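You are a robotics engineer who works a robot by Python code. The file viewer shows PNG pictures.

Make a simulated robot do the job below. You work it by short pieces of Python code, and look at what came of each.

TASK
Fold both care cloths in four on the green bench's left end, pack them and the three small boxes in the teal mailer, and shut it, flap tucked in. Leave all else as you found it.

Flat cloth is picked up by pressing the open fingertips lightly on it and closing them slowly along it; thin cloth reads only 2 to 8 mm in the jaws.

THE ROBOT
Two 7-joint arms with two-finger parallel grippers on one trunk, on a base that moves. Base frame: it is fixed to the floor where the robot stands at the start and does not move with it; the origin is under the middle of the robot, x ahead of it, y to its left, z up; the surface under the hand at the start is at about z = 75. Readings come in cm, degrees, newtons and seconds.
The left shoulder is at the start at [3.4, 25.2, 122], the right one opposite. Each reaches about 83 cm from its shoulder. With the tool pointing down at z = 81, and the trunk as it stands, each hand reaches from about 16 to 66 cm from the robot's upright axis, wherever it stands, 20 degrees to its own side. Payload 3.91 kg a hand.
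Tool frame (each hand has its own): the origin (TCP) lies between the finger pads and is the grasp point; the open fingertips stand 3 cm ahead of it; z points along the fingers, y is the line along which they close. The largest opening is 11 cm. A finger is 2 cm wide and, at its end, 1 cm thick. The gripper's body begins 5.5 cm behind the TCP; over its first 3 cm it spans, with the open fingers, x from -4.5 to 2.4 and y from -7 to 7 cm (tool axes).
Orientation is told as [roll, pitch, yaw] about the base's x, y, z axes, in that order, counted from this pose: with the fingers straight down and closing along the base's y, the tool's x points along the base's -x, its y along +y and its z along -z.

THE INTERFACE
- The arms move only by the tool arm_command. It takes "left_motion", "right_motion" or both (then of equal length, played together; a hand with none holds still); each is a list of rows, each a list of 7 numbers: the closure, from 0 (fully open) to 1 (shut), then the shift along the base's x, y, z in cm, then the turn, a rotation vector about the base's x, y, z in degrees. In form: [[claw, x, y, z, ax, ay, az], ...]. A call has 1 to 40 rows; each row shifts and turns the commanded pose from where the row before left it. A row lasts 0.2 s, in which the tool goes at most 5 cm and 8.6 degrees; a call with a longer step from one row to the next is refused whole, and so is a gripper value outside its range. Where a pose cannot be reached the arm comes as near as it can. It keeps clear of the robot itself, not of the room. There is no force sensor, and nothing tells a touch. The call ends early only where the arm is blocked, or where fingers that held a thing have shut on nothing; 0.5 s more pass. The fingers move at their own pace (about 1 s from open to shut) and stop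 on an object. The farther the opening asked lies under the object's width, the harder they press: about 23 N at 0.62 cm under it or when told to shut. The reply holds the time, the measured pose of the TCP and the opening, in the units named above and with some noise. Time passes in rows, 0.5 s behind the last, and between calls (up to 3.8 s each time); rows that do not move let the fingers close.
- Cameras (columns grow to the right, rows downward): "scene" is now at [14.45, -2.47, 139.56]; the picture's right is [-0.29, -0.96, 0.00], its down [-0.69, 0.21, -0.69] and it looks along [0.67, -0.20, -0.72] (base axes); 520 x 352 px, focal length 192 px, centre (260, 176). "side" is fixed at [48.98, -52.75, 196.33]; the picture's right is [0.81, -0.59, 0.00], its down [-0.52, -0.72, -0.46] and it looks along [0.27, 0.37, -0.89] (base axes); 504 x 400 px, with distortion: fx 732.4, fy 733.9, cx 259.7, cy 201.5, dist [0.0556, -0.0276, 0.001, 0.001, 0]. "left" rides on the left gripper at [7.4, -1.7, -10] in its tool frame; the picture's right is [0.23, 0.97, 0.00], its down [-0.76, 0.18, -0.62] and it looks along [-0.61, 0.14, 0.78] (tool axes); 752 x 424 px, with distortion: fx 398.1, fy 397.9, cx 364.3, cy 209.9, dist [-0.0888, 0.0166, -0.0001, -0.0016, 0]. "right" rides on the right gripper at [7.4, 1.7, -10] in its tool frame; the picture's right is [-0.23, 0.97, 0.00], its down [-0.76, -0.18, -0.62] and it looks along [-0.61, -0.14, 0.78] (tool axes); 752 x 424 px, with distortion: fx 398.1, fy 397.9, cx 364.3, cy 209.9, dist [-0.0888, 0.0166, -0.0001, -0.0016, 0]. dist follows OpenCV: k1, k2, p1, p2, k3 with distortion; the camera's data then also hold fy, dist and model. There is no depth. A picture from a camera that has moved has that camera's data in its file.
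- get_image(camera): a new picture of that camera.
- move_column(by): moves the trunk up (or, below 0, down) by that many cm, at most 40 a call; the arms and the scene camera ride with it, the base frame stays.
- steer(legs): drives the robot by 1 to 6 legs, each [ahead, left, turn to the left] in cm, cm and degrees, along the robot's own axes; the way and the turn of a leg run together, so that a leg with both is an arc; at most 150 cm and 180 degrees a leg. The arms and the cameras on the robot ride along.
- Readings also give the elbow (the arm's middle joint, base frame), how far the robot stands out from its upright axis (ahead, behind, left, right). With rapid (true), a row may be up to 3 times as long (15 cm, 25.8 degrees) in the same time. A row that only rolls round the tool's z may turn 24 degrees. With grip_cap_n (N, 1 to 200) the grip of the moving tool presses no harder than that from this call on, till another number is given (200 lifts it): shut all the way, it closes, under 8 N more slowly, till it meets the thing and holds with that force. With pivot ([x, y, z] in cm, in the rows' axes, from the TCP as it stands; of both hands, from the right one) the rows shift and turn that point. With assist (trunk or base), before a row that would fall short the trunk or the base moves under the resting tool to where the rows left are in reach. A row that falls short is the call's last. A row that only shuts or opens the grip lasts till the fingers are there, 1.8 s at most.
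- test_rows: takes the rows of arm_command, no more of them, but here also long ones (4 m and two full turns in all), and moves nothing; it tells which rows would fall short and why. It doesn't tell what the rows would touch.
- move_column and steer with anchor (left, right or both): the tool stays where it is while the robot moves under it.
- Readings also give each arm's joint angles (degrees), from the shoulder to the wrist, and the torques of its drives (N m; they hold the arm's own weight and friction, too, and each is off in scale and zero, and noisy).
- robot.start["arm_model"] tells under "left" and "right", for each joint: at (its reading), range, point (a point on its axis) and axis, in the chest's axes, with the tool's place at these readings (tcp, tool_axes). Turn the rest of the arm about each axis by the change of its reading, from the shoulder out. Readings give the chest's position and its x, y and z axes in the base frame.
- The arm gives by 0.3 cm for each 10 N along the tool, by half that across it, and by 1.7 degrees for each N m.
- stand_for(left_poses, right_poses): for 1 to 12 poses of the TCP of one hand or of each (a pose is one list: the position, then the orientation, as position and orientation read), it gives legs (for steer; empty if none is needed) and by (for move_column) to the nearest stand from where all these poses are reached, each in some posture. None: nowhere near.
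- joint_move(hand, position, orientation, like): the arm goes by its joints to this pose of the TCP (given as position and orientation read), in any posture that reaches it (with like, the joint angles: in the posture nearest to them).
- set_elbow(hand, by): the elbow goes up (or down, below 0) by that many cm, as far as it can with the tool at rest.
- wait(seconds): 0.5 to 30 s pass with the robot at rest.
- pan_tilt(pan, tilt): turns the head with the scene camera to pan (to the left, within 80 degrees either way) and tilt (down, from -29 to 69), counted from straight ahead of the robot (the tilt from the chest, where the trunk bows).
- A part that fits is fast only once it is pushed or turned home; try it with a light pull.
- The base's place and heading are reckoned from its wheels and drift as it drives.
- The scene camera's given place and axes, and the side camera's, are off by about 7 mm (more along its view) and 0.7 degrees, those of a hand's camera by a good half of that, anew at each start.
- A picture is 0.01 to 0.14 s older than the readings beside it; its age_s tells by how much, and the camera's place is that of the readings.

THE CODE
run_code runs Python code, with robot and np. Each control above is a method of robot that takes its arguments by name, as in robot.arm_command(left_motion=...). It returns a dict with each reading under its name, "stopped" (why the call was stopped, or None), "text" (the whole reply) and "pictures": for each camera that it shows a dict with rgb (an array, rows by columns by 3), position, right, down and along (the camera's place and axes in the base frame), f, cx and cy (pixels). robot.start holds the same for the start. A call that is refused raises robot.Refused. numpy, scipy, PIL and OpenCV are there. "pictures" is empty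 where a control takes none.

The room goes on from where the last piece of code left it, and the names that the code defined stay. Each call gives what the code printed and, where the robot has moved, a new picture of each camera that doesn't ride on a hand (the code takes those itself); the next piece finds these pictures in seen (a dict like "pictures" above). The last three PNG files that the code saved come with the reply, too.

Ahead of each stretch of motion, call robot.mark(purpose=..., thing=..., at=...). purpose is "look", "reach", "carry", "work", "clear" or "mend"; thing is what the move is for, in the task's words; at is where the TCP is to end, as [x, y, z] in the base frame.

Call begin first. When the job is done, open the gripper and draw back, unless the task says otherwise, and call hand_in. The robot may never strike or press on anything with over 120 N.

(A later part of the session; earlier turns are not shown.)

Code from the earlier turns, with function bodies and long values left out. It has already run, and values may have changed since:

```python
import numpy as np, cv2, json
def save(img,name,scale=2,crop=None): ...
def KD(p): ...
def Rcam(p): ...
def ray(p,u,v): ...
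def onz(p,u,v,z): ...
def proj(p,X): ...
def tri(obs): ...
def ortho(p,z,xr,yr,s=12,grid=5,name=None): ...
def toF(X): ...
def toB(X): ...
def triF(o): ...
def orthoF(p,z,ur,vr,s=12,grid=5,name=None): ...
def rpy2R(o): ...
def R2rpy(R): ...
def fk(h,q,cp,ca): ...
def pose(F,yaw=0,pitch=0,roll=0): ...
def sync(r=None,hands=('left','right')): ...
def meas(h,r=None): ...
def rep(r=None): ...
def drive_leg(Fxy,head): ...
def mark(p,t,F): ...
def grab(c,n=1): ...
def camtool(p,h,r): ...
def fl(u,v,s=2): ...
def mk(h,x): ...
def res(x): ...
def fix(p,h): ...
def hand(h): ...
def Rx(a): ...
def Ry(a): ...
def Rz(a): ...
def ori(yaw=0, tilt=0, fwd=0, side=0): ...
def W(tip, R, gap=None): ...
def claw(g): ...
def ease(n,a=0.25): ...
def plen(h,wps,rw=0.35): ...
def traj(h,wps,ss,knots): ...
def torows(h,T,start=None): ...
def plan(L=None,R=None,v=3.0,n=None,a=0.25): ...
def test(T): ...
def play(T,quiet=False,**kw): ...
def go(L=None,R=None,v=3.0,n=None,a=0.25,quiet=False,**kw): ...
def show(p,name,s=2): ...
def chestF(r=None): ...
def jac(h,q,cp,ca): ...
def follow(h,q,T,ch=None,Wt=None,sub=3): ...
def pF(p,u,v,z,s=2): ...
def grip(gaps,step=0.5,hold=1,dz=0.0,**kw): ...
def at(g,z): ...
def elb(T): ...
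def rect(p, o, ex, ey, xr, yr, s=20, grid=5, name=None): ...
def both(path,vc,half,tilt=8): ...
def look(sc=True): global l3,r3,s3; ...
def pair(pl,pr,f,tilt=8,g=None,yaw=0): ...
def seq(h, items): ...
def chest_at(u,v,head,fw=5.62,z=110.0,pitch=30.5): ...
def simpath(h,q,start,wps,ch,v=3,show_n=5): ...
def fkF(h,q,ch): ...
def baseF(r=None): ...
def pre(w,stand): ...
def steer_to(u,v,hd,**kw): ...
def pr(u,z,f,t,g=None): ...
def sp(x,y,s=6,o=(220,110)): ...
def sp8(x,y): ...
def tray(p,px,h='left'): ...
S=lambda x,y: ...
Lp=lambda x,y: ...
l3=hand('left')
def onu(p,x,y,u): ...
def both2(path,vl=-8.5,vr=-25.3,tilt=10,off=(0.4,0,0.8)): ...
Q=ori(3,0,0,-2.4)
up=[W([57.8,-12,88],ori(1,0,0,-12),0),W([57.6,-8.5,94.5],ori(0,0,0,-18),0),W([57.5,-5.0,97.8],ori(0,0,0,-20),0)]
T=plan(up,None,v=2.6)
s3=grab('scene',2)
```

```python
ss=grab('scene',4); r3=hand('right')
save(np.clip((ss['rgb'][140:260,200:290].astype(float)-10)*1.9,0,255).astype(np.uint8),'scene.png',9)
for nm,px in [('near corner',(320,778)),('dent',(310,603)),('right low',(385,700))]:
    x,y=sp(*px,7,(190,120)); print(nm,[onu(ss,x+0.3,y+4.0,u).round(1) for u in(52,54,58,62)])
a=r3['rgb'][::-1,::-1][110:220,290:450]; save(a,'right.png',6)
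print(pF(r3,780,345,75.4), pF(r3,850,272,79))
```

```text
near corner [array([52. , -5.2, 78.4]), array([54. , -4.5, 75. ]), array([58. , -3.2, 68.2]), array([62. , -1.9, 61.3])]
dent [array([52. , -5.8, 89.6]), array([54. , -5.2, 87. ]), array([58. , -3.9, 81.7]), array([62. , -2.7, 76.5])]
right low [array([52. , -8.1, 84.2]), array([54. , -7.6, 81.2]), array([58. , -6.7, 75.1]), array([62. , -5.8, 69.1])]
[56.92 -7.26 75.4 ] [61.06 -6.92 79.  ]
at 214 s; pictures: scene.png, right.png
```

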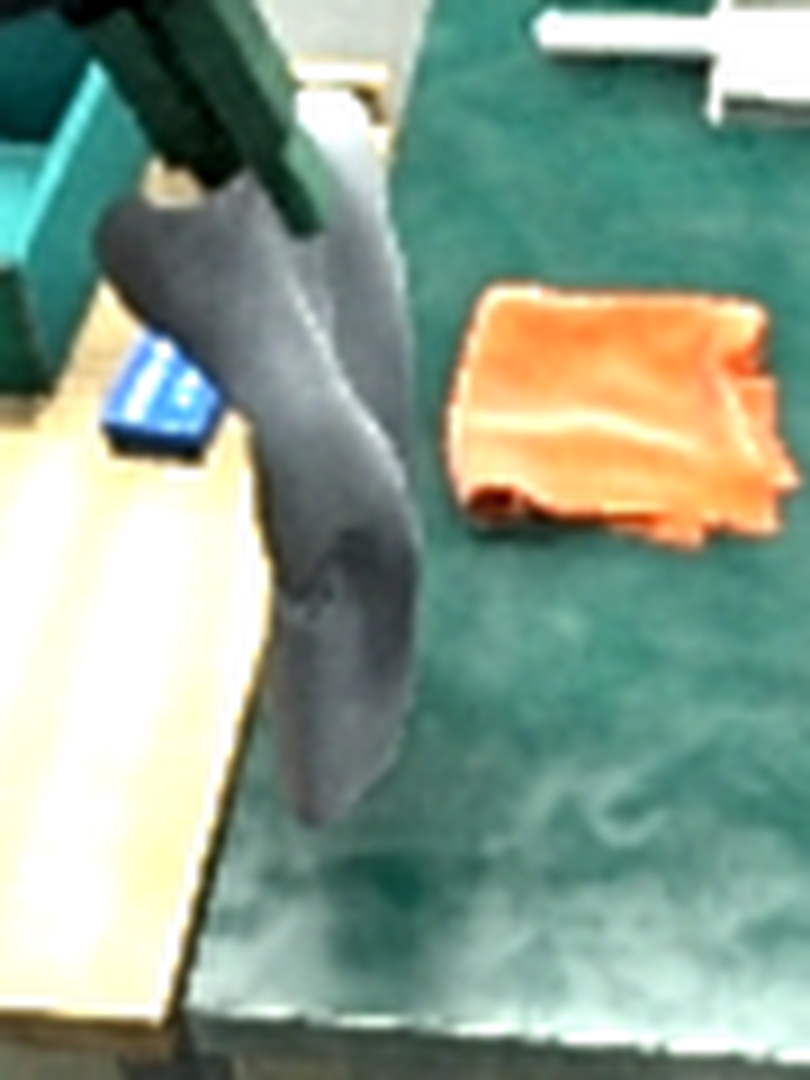

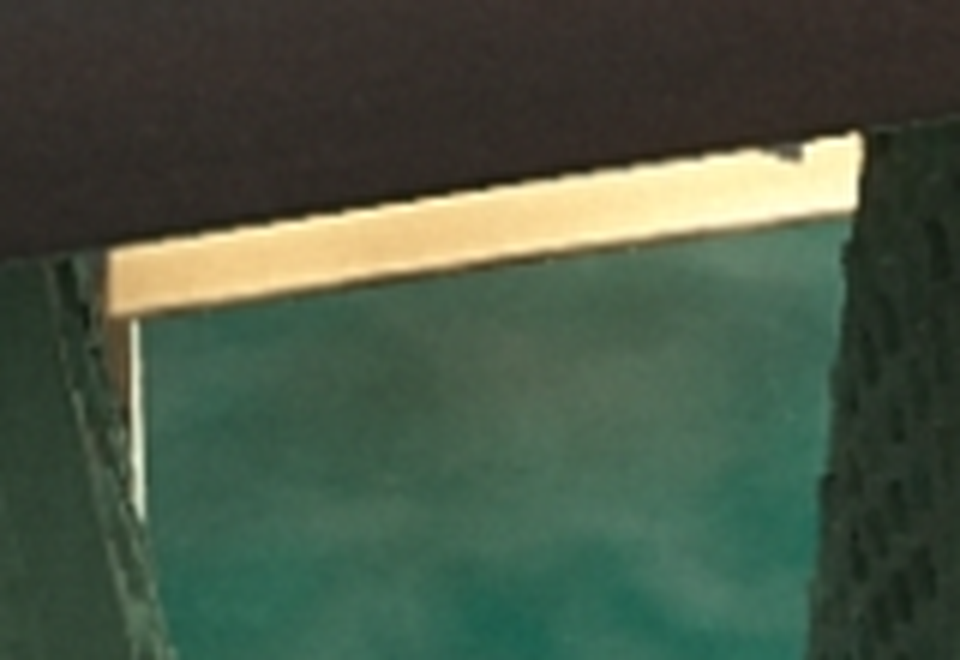

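```python
lay=[W([58,-6.5,94.8],ori(0,0,0,-18),0),W([58,-11,92],ori(0,0,0,-15),0),W([58,-16.3,87.3],ori(0,0,0,-12),0),W([58,-21.3,82.6],ori(0,0,0,-8),0),W([58,-23.5,81.0],ori(0,0,0,-6),0)]
T=plan(lay,None,v=2.4); test(T)
mark('work','grey care cloth',lay[-1][0])
play(T); look(False); s3=grab('scene',2); save(s3['rgb'],'scene.png',6,(210,140,370,280))
```

```text
test 14 rows: every row is in reach
l tcp [ 58.   -23.11  83.92] tip [ 58.01 -23.44  80.94] err [-0.    0.08 -0.06] [-0.2 -0.3  0.1] gap 0.44 elb [ 42.   5. 103.] q [110  -3 -84  62  80 -85  64]
r tcp [ 52.04 -35.78  89.45] tip [ 52.   -34.9   86.58] err [0.01 0.1  0.08] [-0.   0.2 -0. ] gap 3.53 elb [ 32. -64. 101.] q [ 98  49 -63 107  89 -90 -38]
t 217.6 base [  1.75 -15.25] -0.2 chest [  7.65 -15.06 110.02] pitch 30.5 out [61.0, 30.0, 31.0, 56.0]
NOTE ["left joints allow a turn about the tool's z of: [230.0, -110.0]"]
at 218 s; pictures: scene, side, left.png, right.png, scene.png
```

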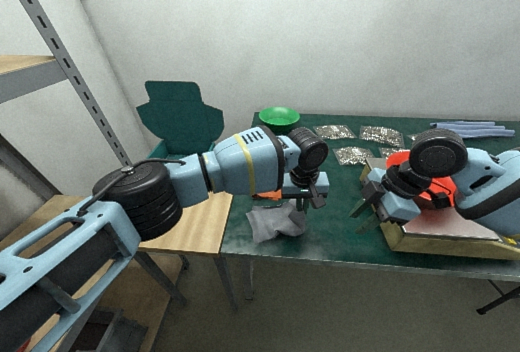

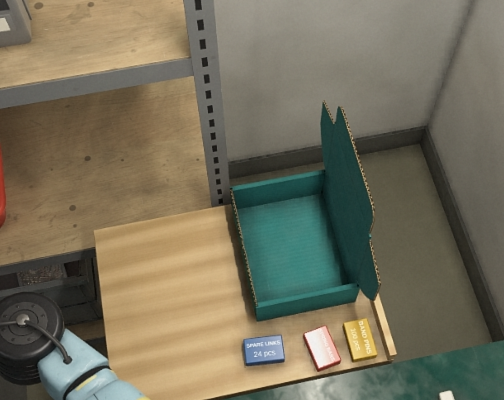

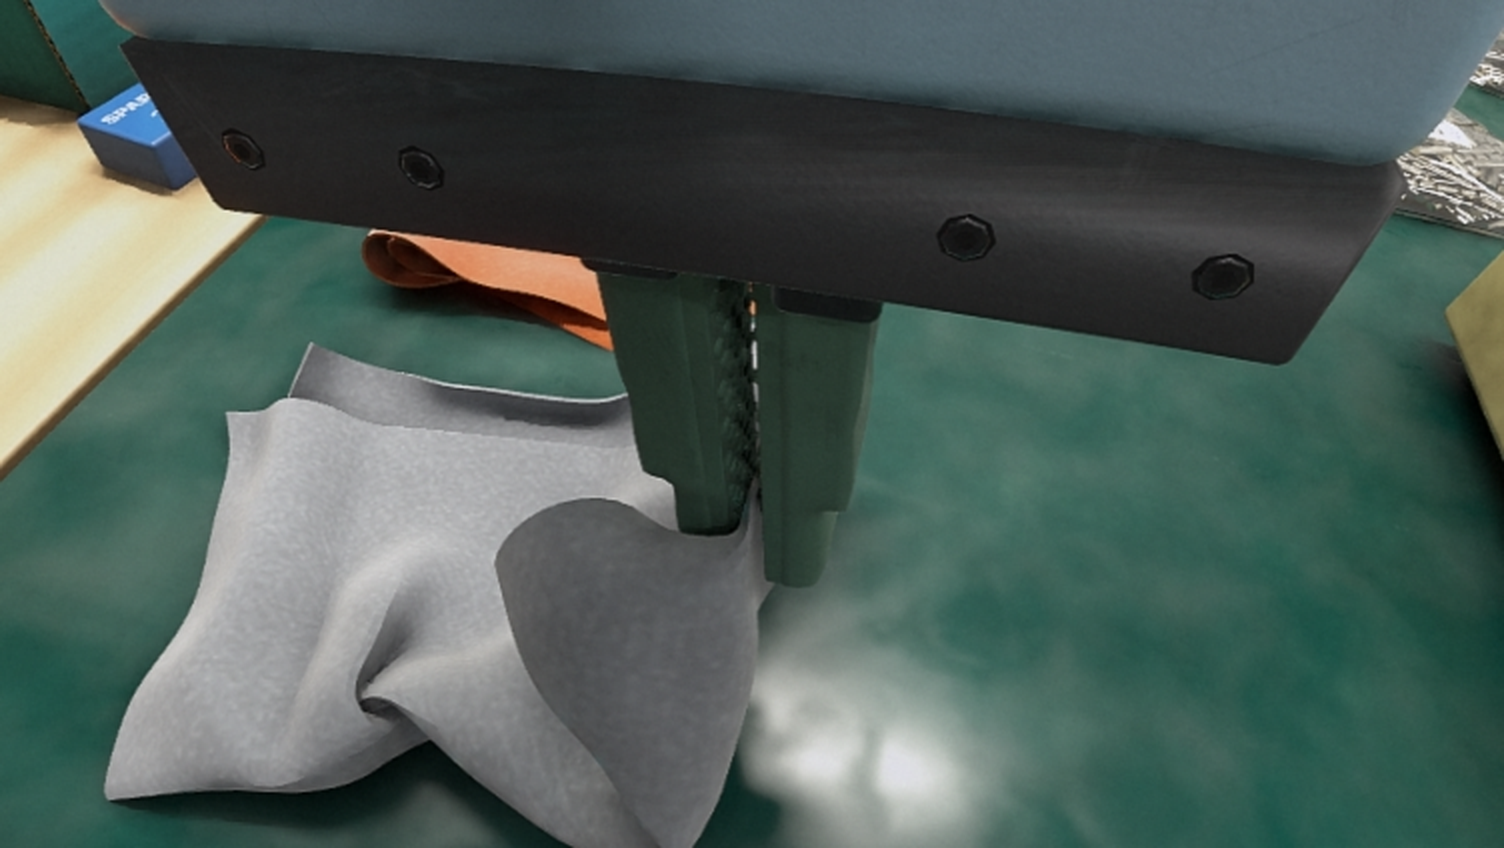

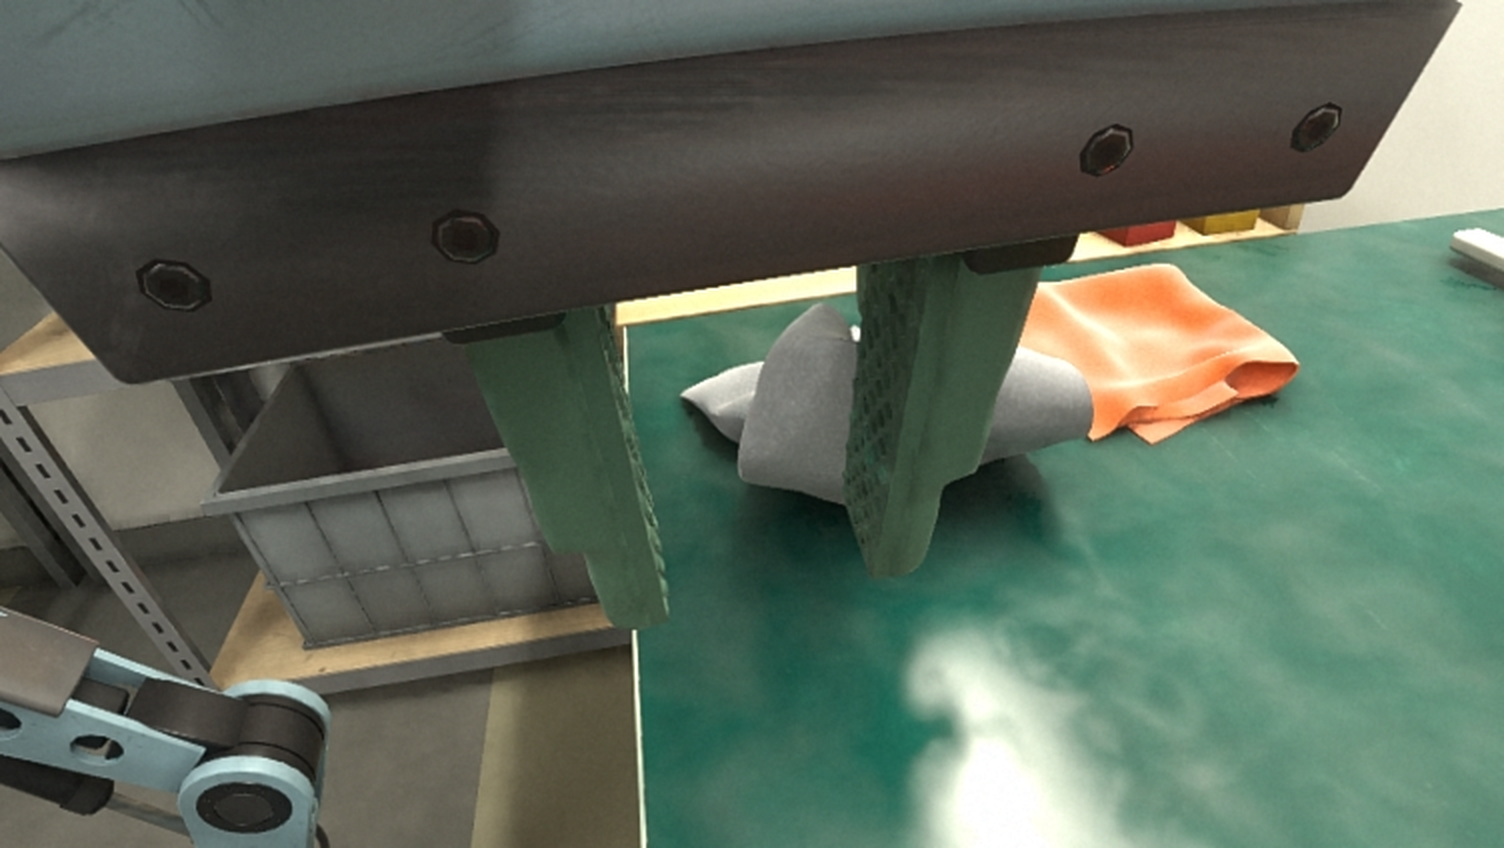

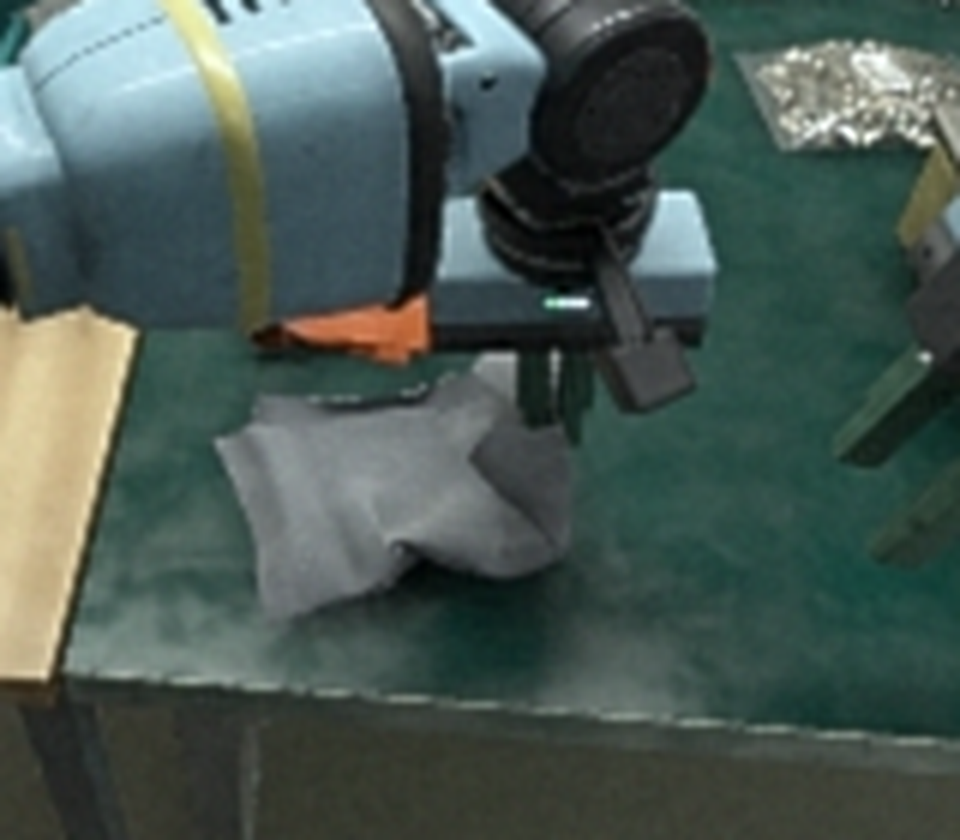

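```python
print('tube corner',pF(l3,105,798,75.3).round(1),'D',pF(l3,226,412,75.6).round(1),'A',pF(l3,311,342,76.0).round(1),'dent',pF(l3,365,700,76.5).round(1),pF(l3,430,740,75.5).round(1),'far',pF(l3,600,400,75.8).round(1),'edge',pF(l3,195,600,75.3).round(1))
print('held tube corner',triF([(l3,*fl(497,560)),(r3,*fl(820,303))]),triF([(l3,*fl(497,560)),(s3,*(np.array(sp(468,457,6,(210,140)))+[0.3,4.0]))]))
orthoF(l3,75.5,(46,68),(-28,-2),s=36,grid=2,name='o.png')
```

```text
tube corner [ 50.5 -10.8  75.3] D [60.4 -7.2 75.6] A [63.3 -8.4 76. ] dent [ 53.9 -15.8  76.5] [ 53.7 -17.2  75.5] far [ 64.  -17.5  75.8] edge [55.2 -9.9 75.3]
held tube corner (array([ 55.87, -19.75,  83.49]), [0.82, 0.82]) (array([ 55.59, -19.31,  82.05]), [0.0, 0.0])
at 218 s; pictures: o.png
```

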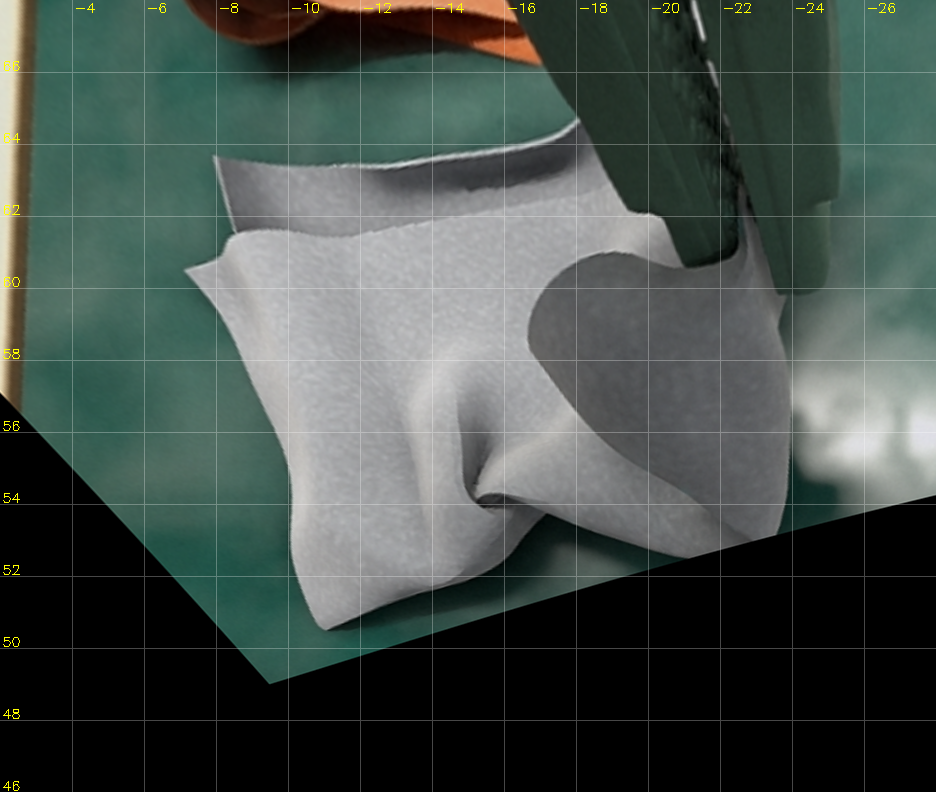

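```python
back=[W([57.8,-20.8,82.0],ori(1,0,0,-12),0),W([57.5,-17,81.3],ori(3,0,0,-20),0),W([57.2,-14.3,79.3],ori(5,0,0,-27),0),W([57.1,-13.5,77.4],ori(6,0,0,-30),0)]
T=plan(back,None,v=2.0); test(T)
mark('work','grey care cloth',back[-1][0])
play(T); look(False); s3=grab('scene',2); save(s3['rgb'],'scene.png',6,(210,140,370,280))
```

```text
test 9 rows: every row is in reach
l tcp [ 57.08 -11.91  80.05] tip [ 57.08 -13.4   77.45] err [-0.02  0.09  0.05] [0.1 0.1 0.1] gap 0.44 elb [38. 22. 96.] q [ 95  26 -74  86  84 -68  60]
r tcp [ 52.03 -35.77  89.44] tip [ 51.99 -34.89  86.57] err [-0.    0.11  0.07] [-0.   0.2 -0. ] gap 3.53 elb [ 32. -64. 101.] q [ 98  49 -63 107  89 -90 -38]
t 219.6 base [  1.75 -15.25] -0.2 chest [  7.65 -15.04 110.03] pitch 30.5 out [60.0, 30.0, 44.0, 56.0]
NOTE ["left joints allow a turn about the tool's z of: [230.0, -110.0]"]
at 220 s; pictures: scene, side, left.png, right.png, scene.png
```

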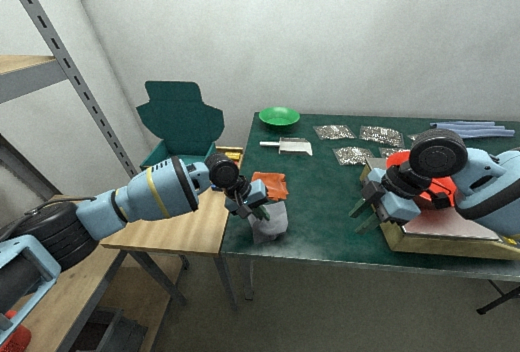

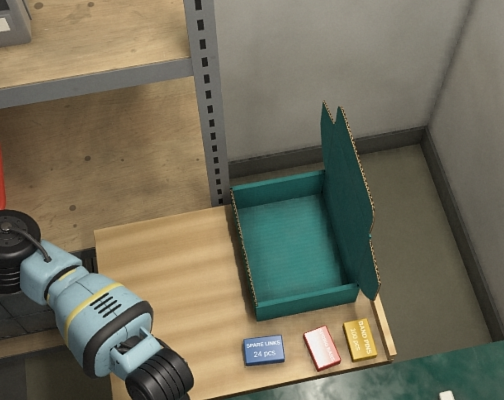

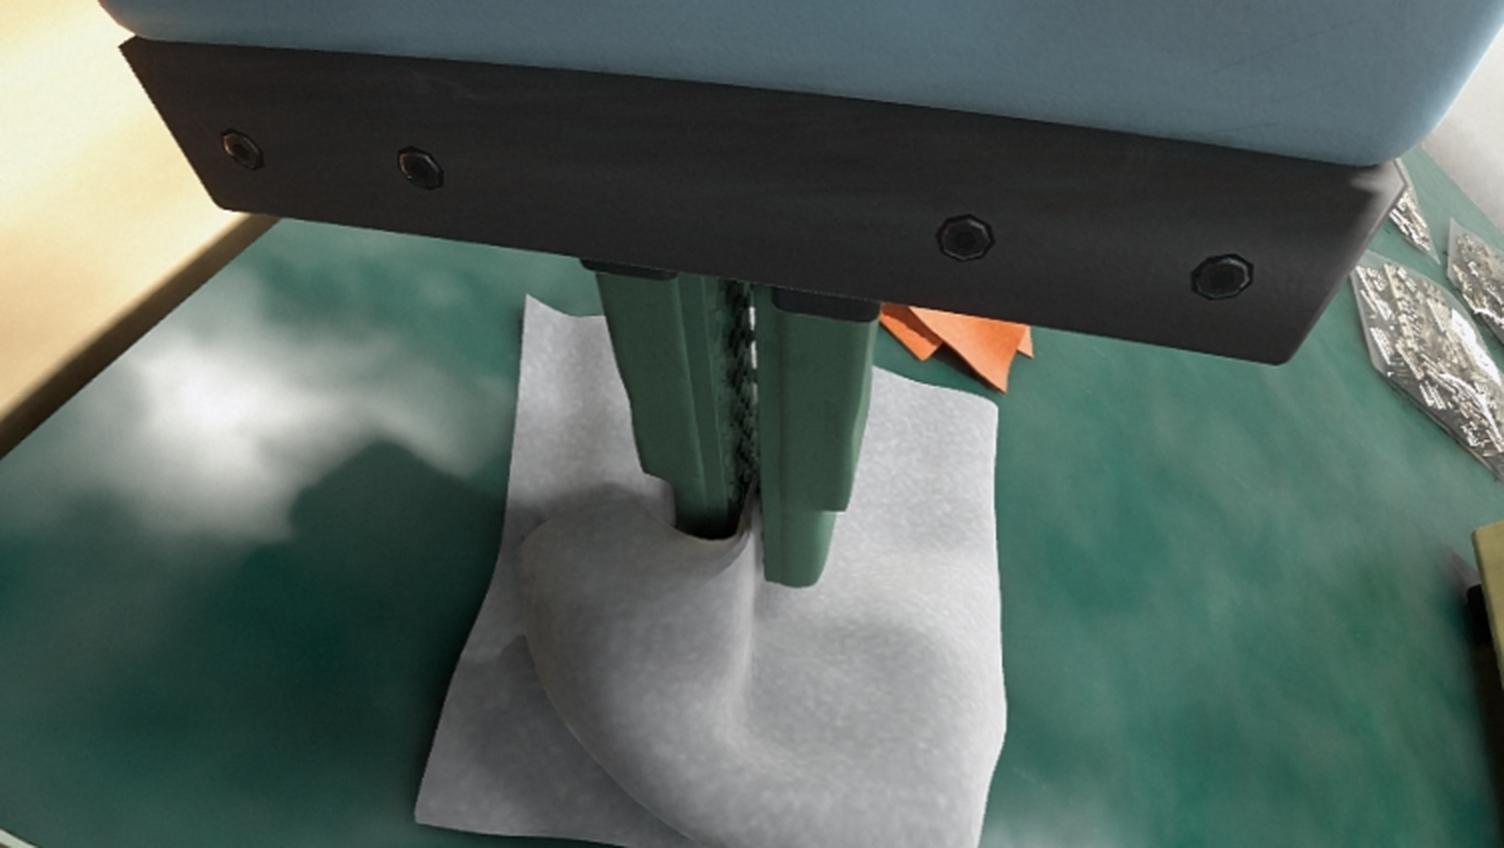

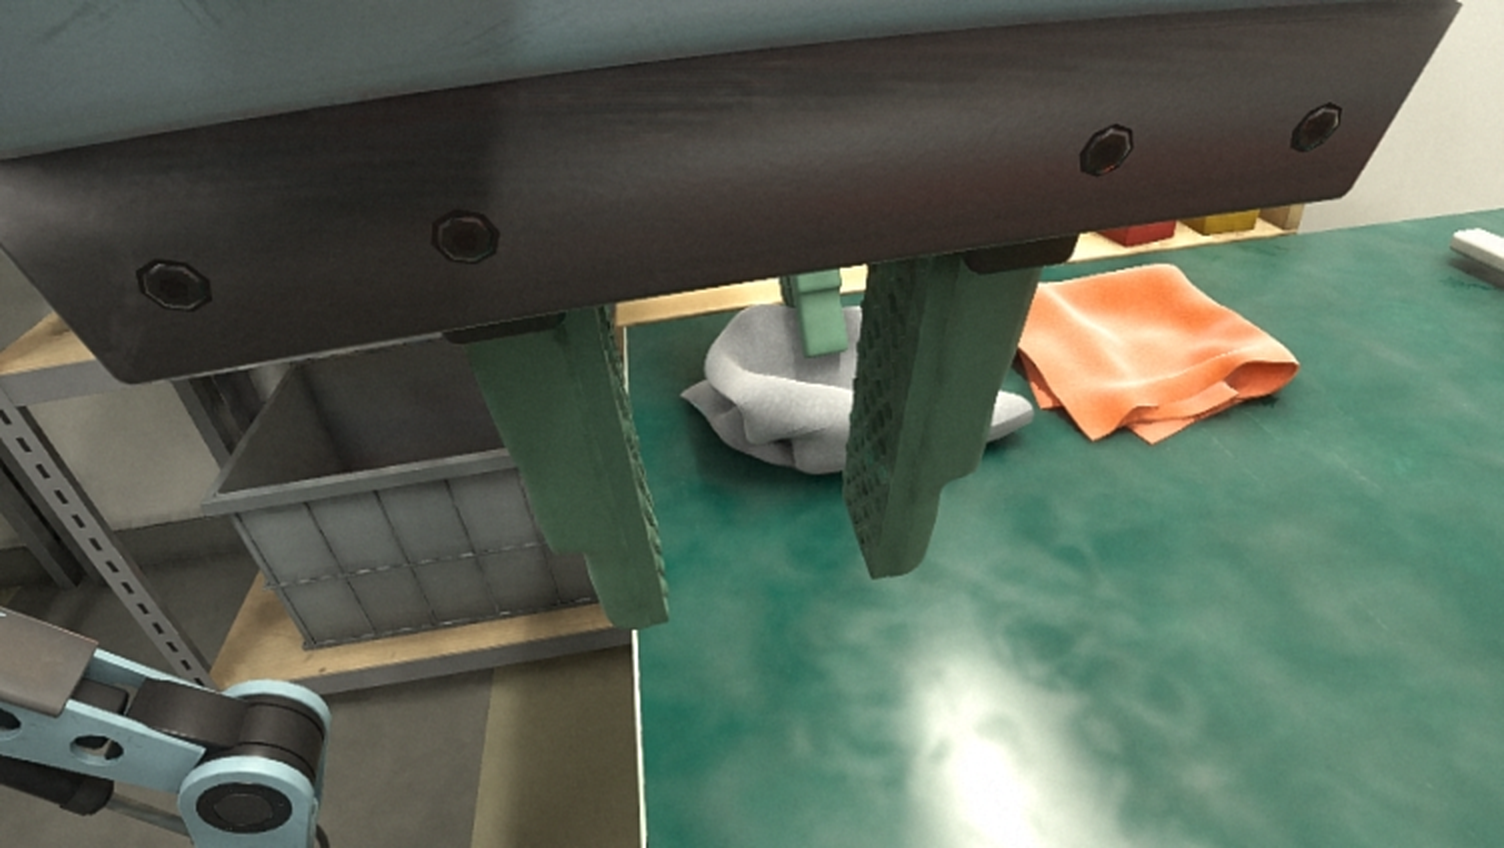

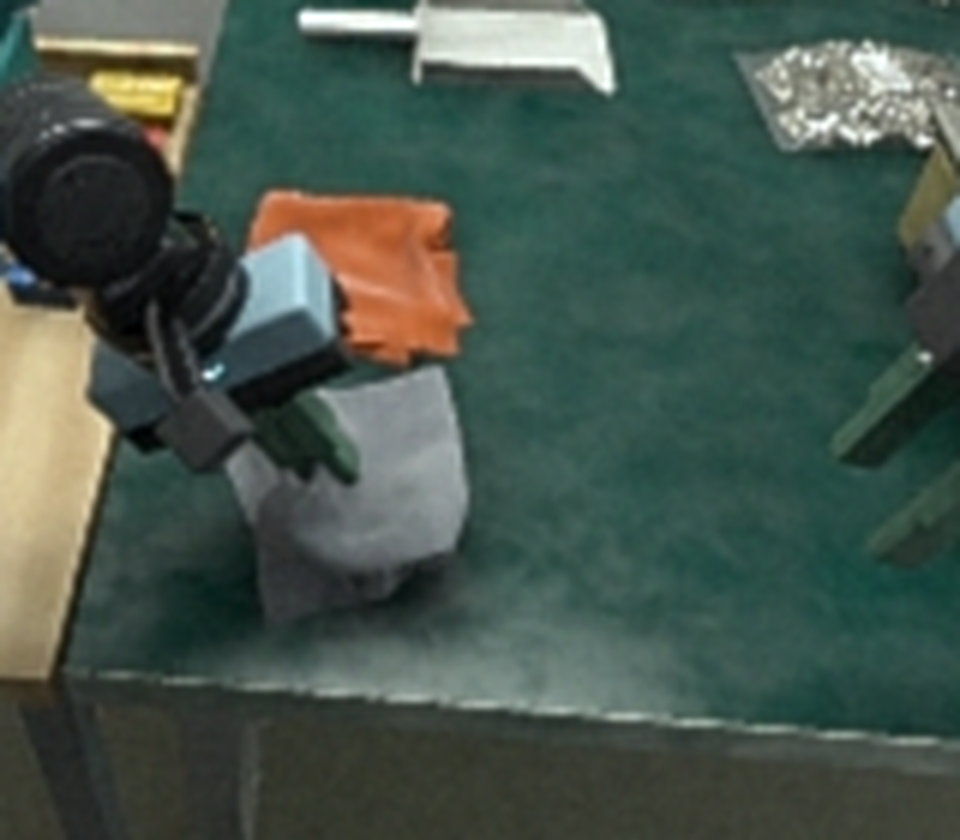

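```python
mark('clear','grey care cloth',[57,-10,85])
T=seq('left',[([57.05,-12.3,77.3],ori(6,0,0,-20),2.5,2),([56.9,-10.3,77.3],ori(6,0,0,-6),6.5,3),([56.9,-10.3,79],ori(5,0,0,-4),7,2),([56.5,-12,83.5],ori(2,4,0,0),7,3)])
play({'left':T}); look(False); s3=grab('scene',2); save(s3['rgb'],'scene.png',6,(210,140,370,280))
```

```text
l tcp [ 56.25 -11.96  86.51] tip [ 56.47 -11.97  83.52] err [-0.05  0.04  0.02] [-0.2 -0.2 -0.1] gap 7.08 elb [ 42.  16. 104.] q [111  15 -84  87  77 -92  72]
r tcp [ 52.04 -35.78  89.44] tip [ 52.   -34.9   86.57] err [0.01 0.1  0.07] [-0.   0.2 -0. ] gap 3.53 elb [ 32. -64. 101.] q [ 98  49 -63 107  89 -90 -38]
t 222.1 base [  1.74 -15.25] -0.2 chest [  7.66 -15.05 110.02] pitch 30.5 out [59.0, 30.0, 38.0, 56.0]
NOTE ["left joints allow a turn about the tool's z of: [240.0, -100.0]"]
at 222 s; pictures: scene, side, left.png, right.png, scene.png
```

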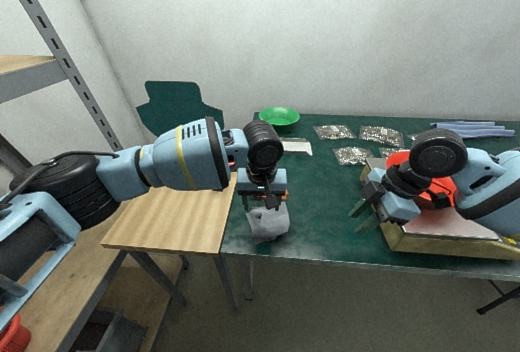

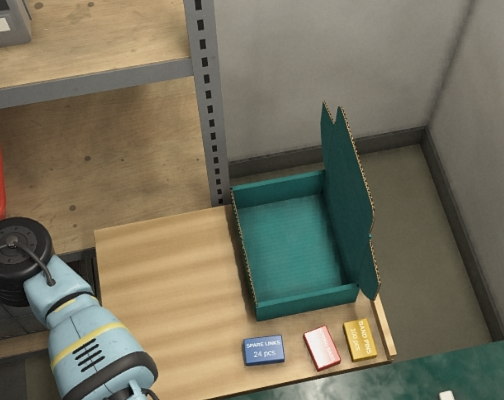

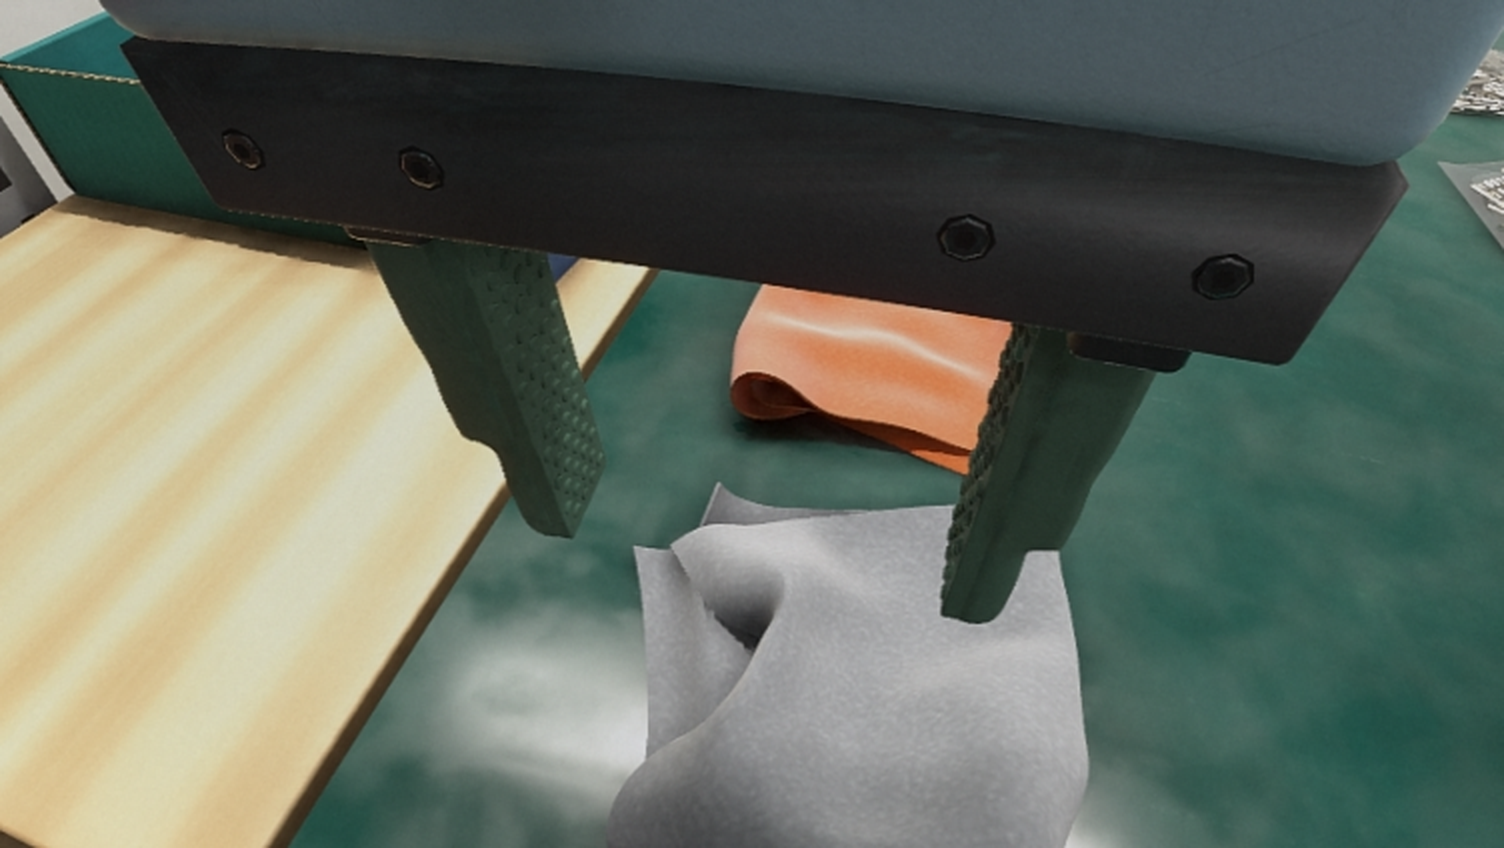

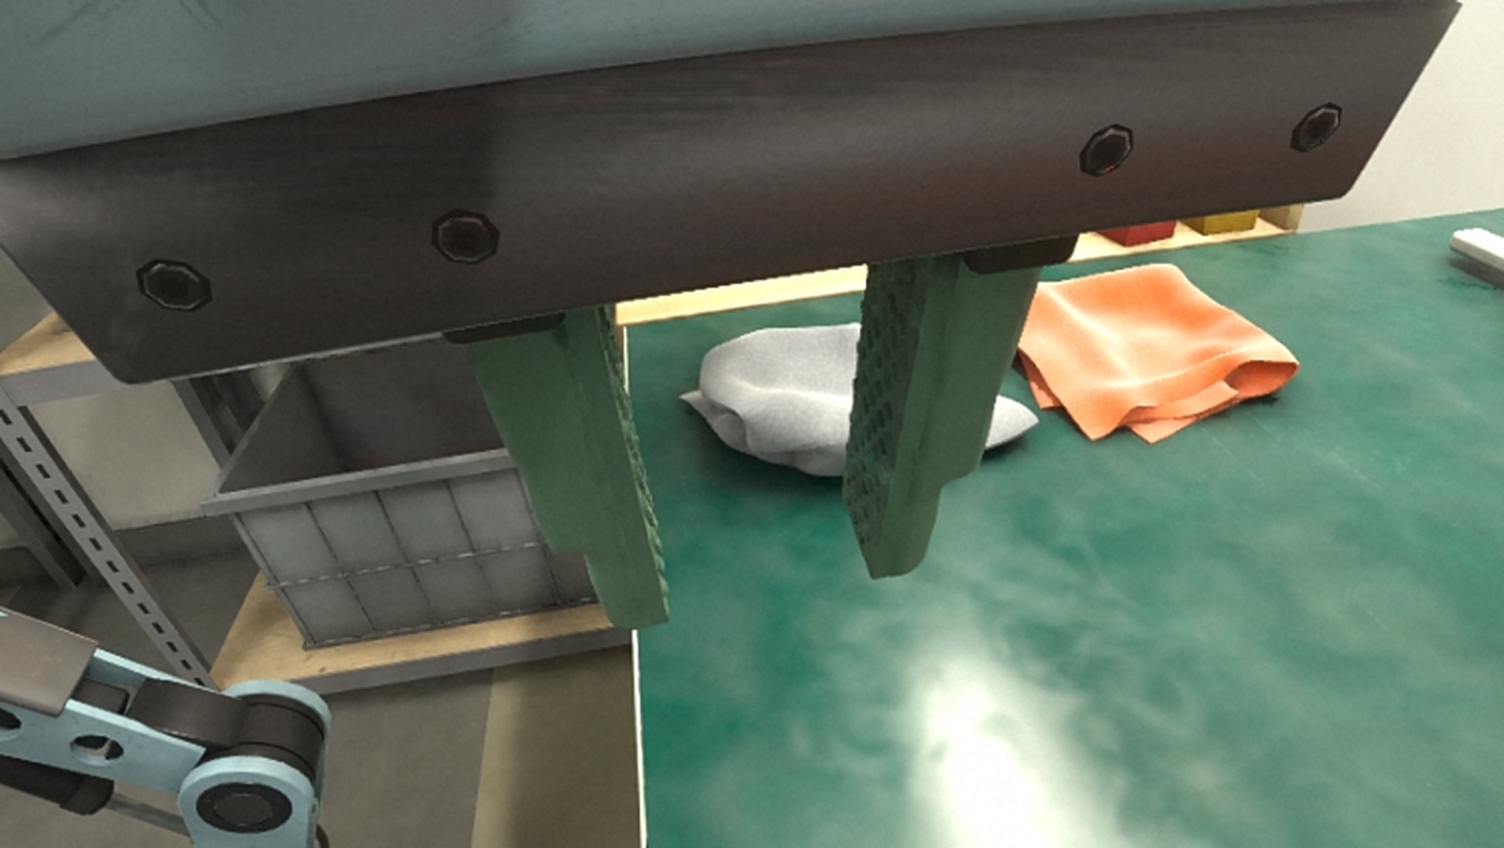

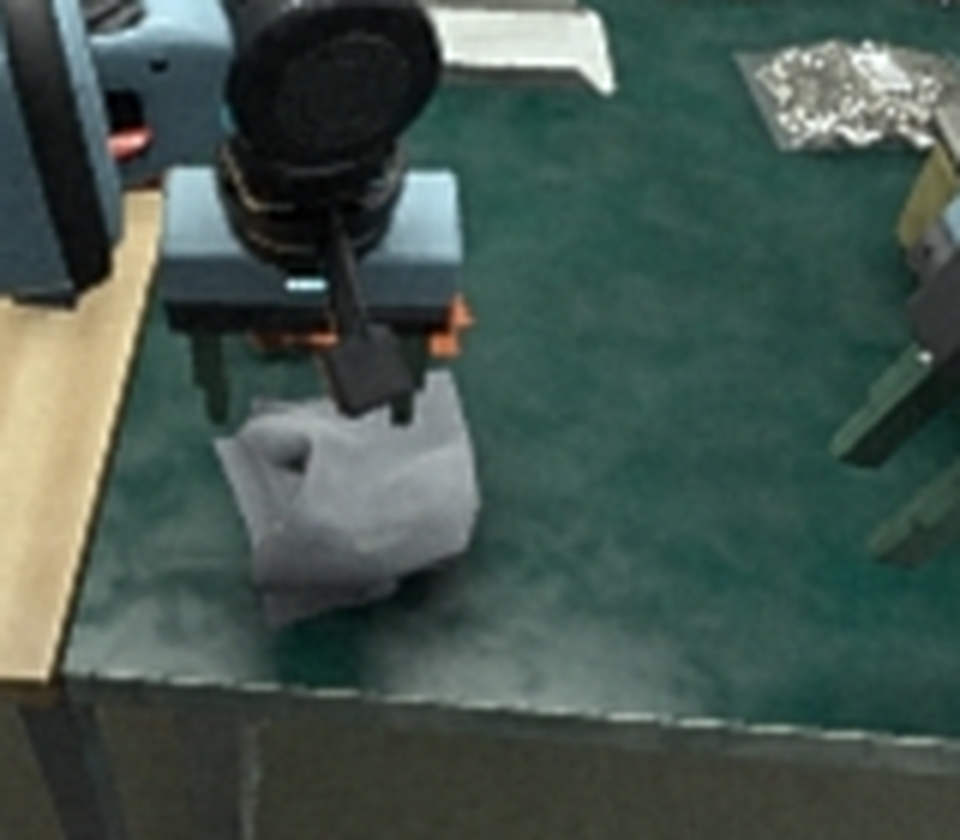

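```python
lA=l3
Lw=[W([57,-9,83.5],ori(-45,10),5),W([57.3,-7.5,82],ori(-90,16),4.0)]
mark('reach','grey care cloth',Lw[-1][0])
go(Lw,None,v=3); look(False); s3=grab('scene',3); save(s3['rgb'],'scene.png',10,(230,185,310,255))
```

```text
l tcp [57.28 -6.62 84.91] tip [57.27 -7.45 82.03] err [-0.02  0.05  0.03] [-0.1  0.2  0. ] gap 3.97 elb [ 39.  24. 103.] q [108  29 -83  90  88 -78 -31]
r tcp [ 52.04 -35.78  89.44] tip [ 52.   -34.9   86.57] err [0.01 0.1  0.07] [-0.   0.2 -0. ] gap 3.53 elb [ 32. -64. 101.] q [ 98  49 -63 107  89 -90 -38]
t 225.2 base [  1.75 -15.25] -0.2 chest [  7.64 -15.06 110.1 ] pitch 30.4 out [61.0, 30.0, 46.0, 56.0]
NOTE ["left joints allow a turn about the tool's z of: [140.0, -200.0]"]
at 225 s; pictures: scene, side, left.png, right.png, scene.png
```

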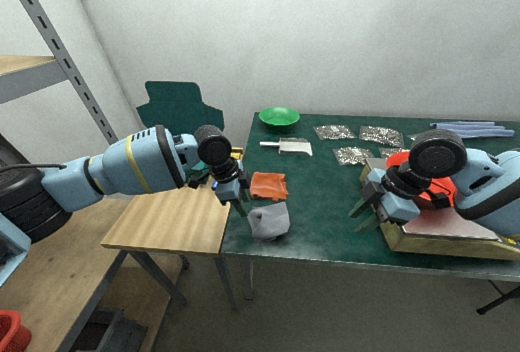

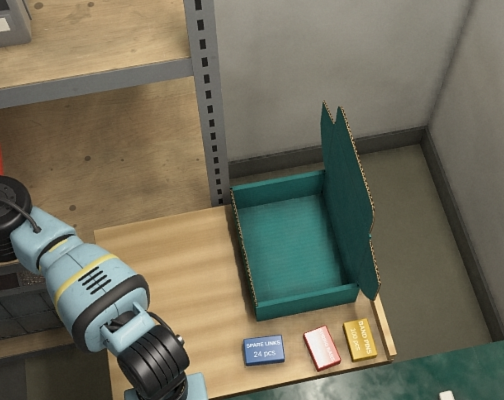

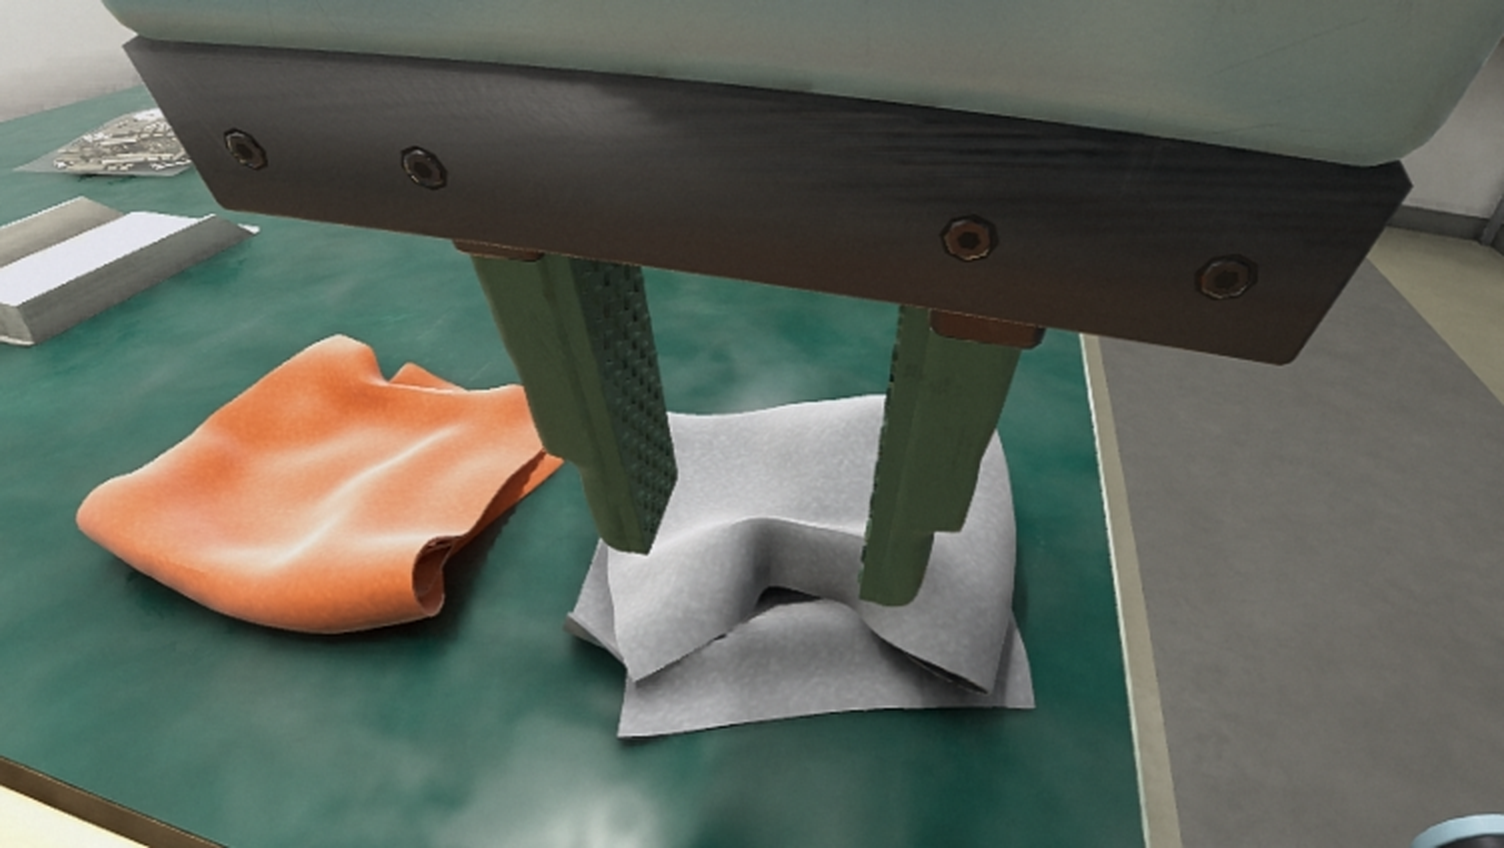

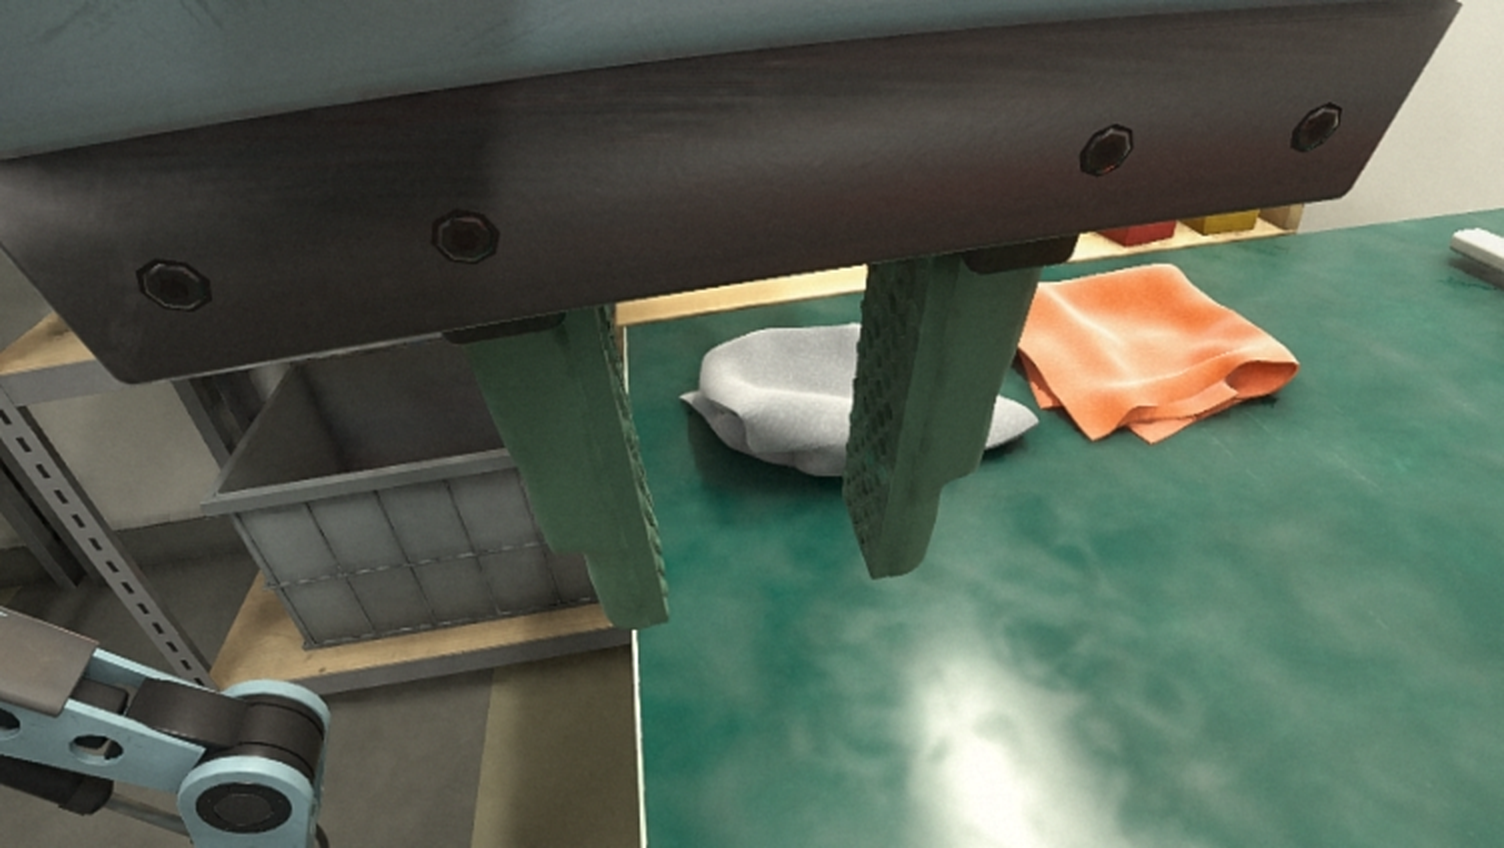

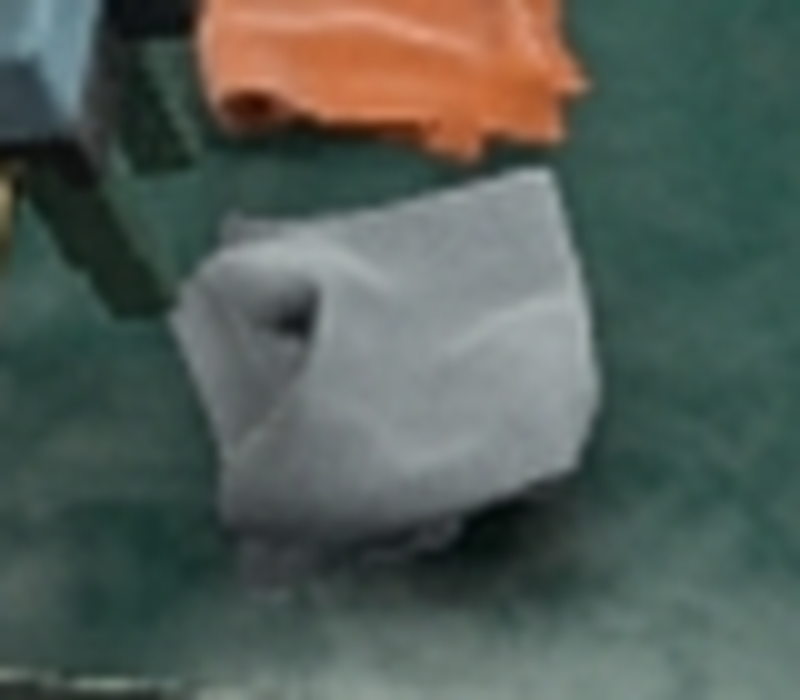

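```python
S10=lambda x,y:(230+(x-4.5)/10+0.3,185+(y-4.5)/10+4.0)
for nm,a,b in [('B',(637,683),(672,546)),('D',(618,738),(635,546)),('A',(567,614),(718,482)),('ridge',(760,520),(785,590)),('notch',(770,590),(750,648))]:
    print(nm,*[np.round(x,1) for x in triF([(l3,*fl(*a)),(lA,*fl(*b))])])
print('top tube corner',triF([(l3,*fl(990,692)),(s3,*S10(222,520))]),'low tube',triF([(l3,*fl(1033,708)),(r3,*fl(680,397))]))
print('spine near top',triF([(r3,*fl(747,410)),(s3,*S10(580,465))]),'spine far',triF([(r3,*fl(1040,422)),(s3,*S10(545,170))]),'spine mid',triF([(l3,*fl(870,396)),(s3,*S10(598,385))]))
```

```text
B [60.5 -7.9 75.5] [0.1 0.1]
D [60.6 -6.6 75. ] [0.1 0.1]
A [62.7 -8.8 76.4] [0. 0.]
ridge [ 58.4 -12.   78.1] [0.1 0.1]
notch [ 57.8 -11.3  76.1] [0. 0.]
top tube corner (array([51.8 , -9.59, 76.12]), [0.15, 0.15]) low tube (array([ 50.69, -10.15,  74.93]), [0.37, 0.37])
spine near top (array([ 53.21, -19.43,  79.19]), [0.46, 0.46]) spine far (array([ 66.2 , -18.97,  75.86]), [0.41, 0.41]) spine mid (array([ 56.36, -20.26,  77.31]), [0.13, 0.13])
at 225 s; pictures: none, as the robot has not moved
```

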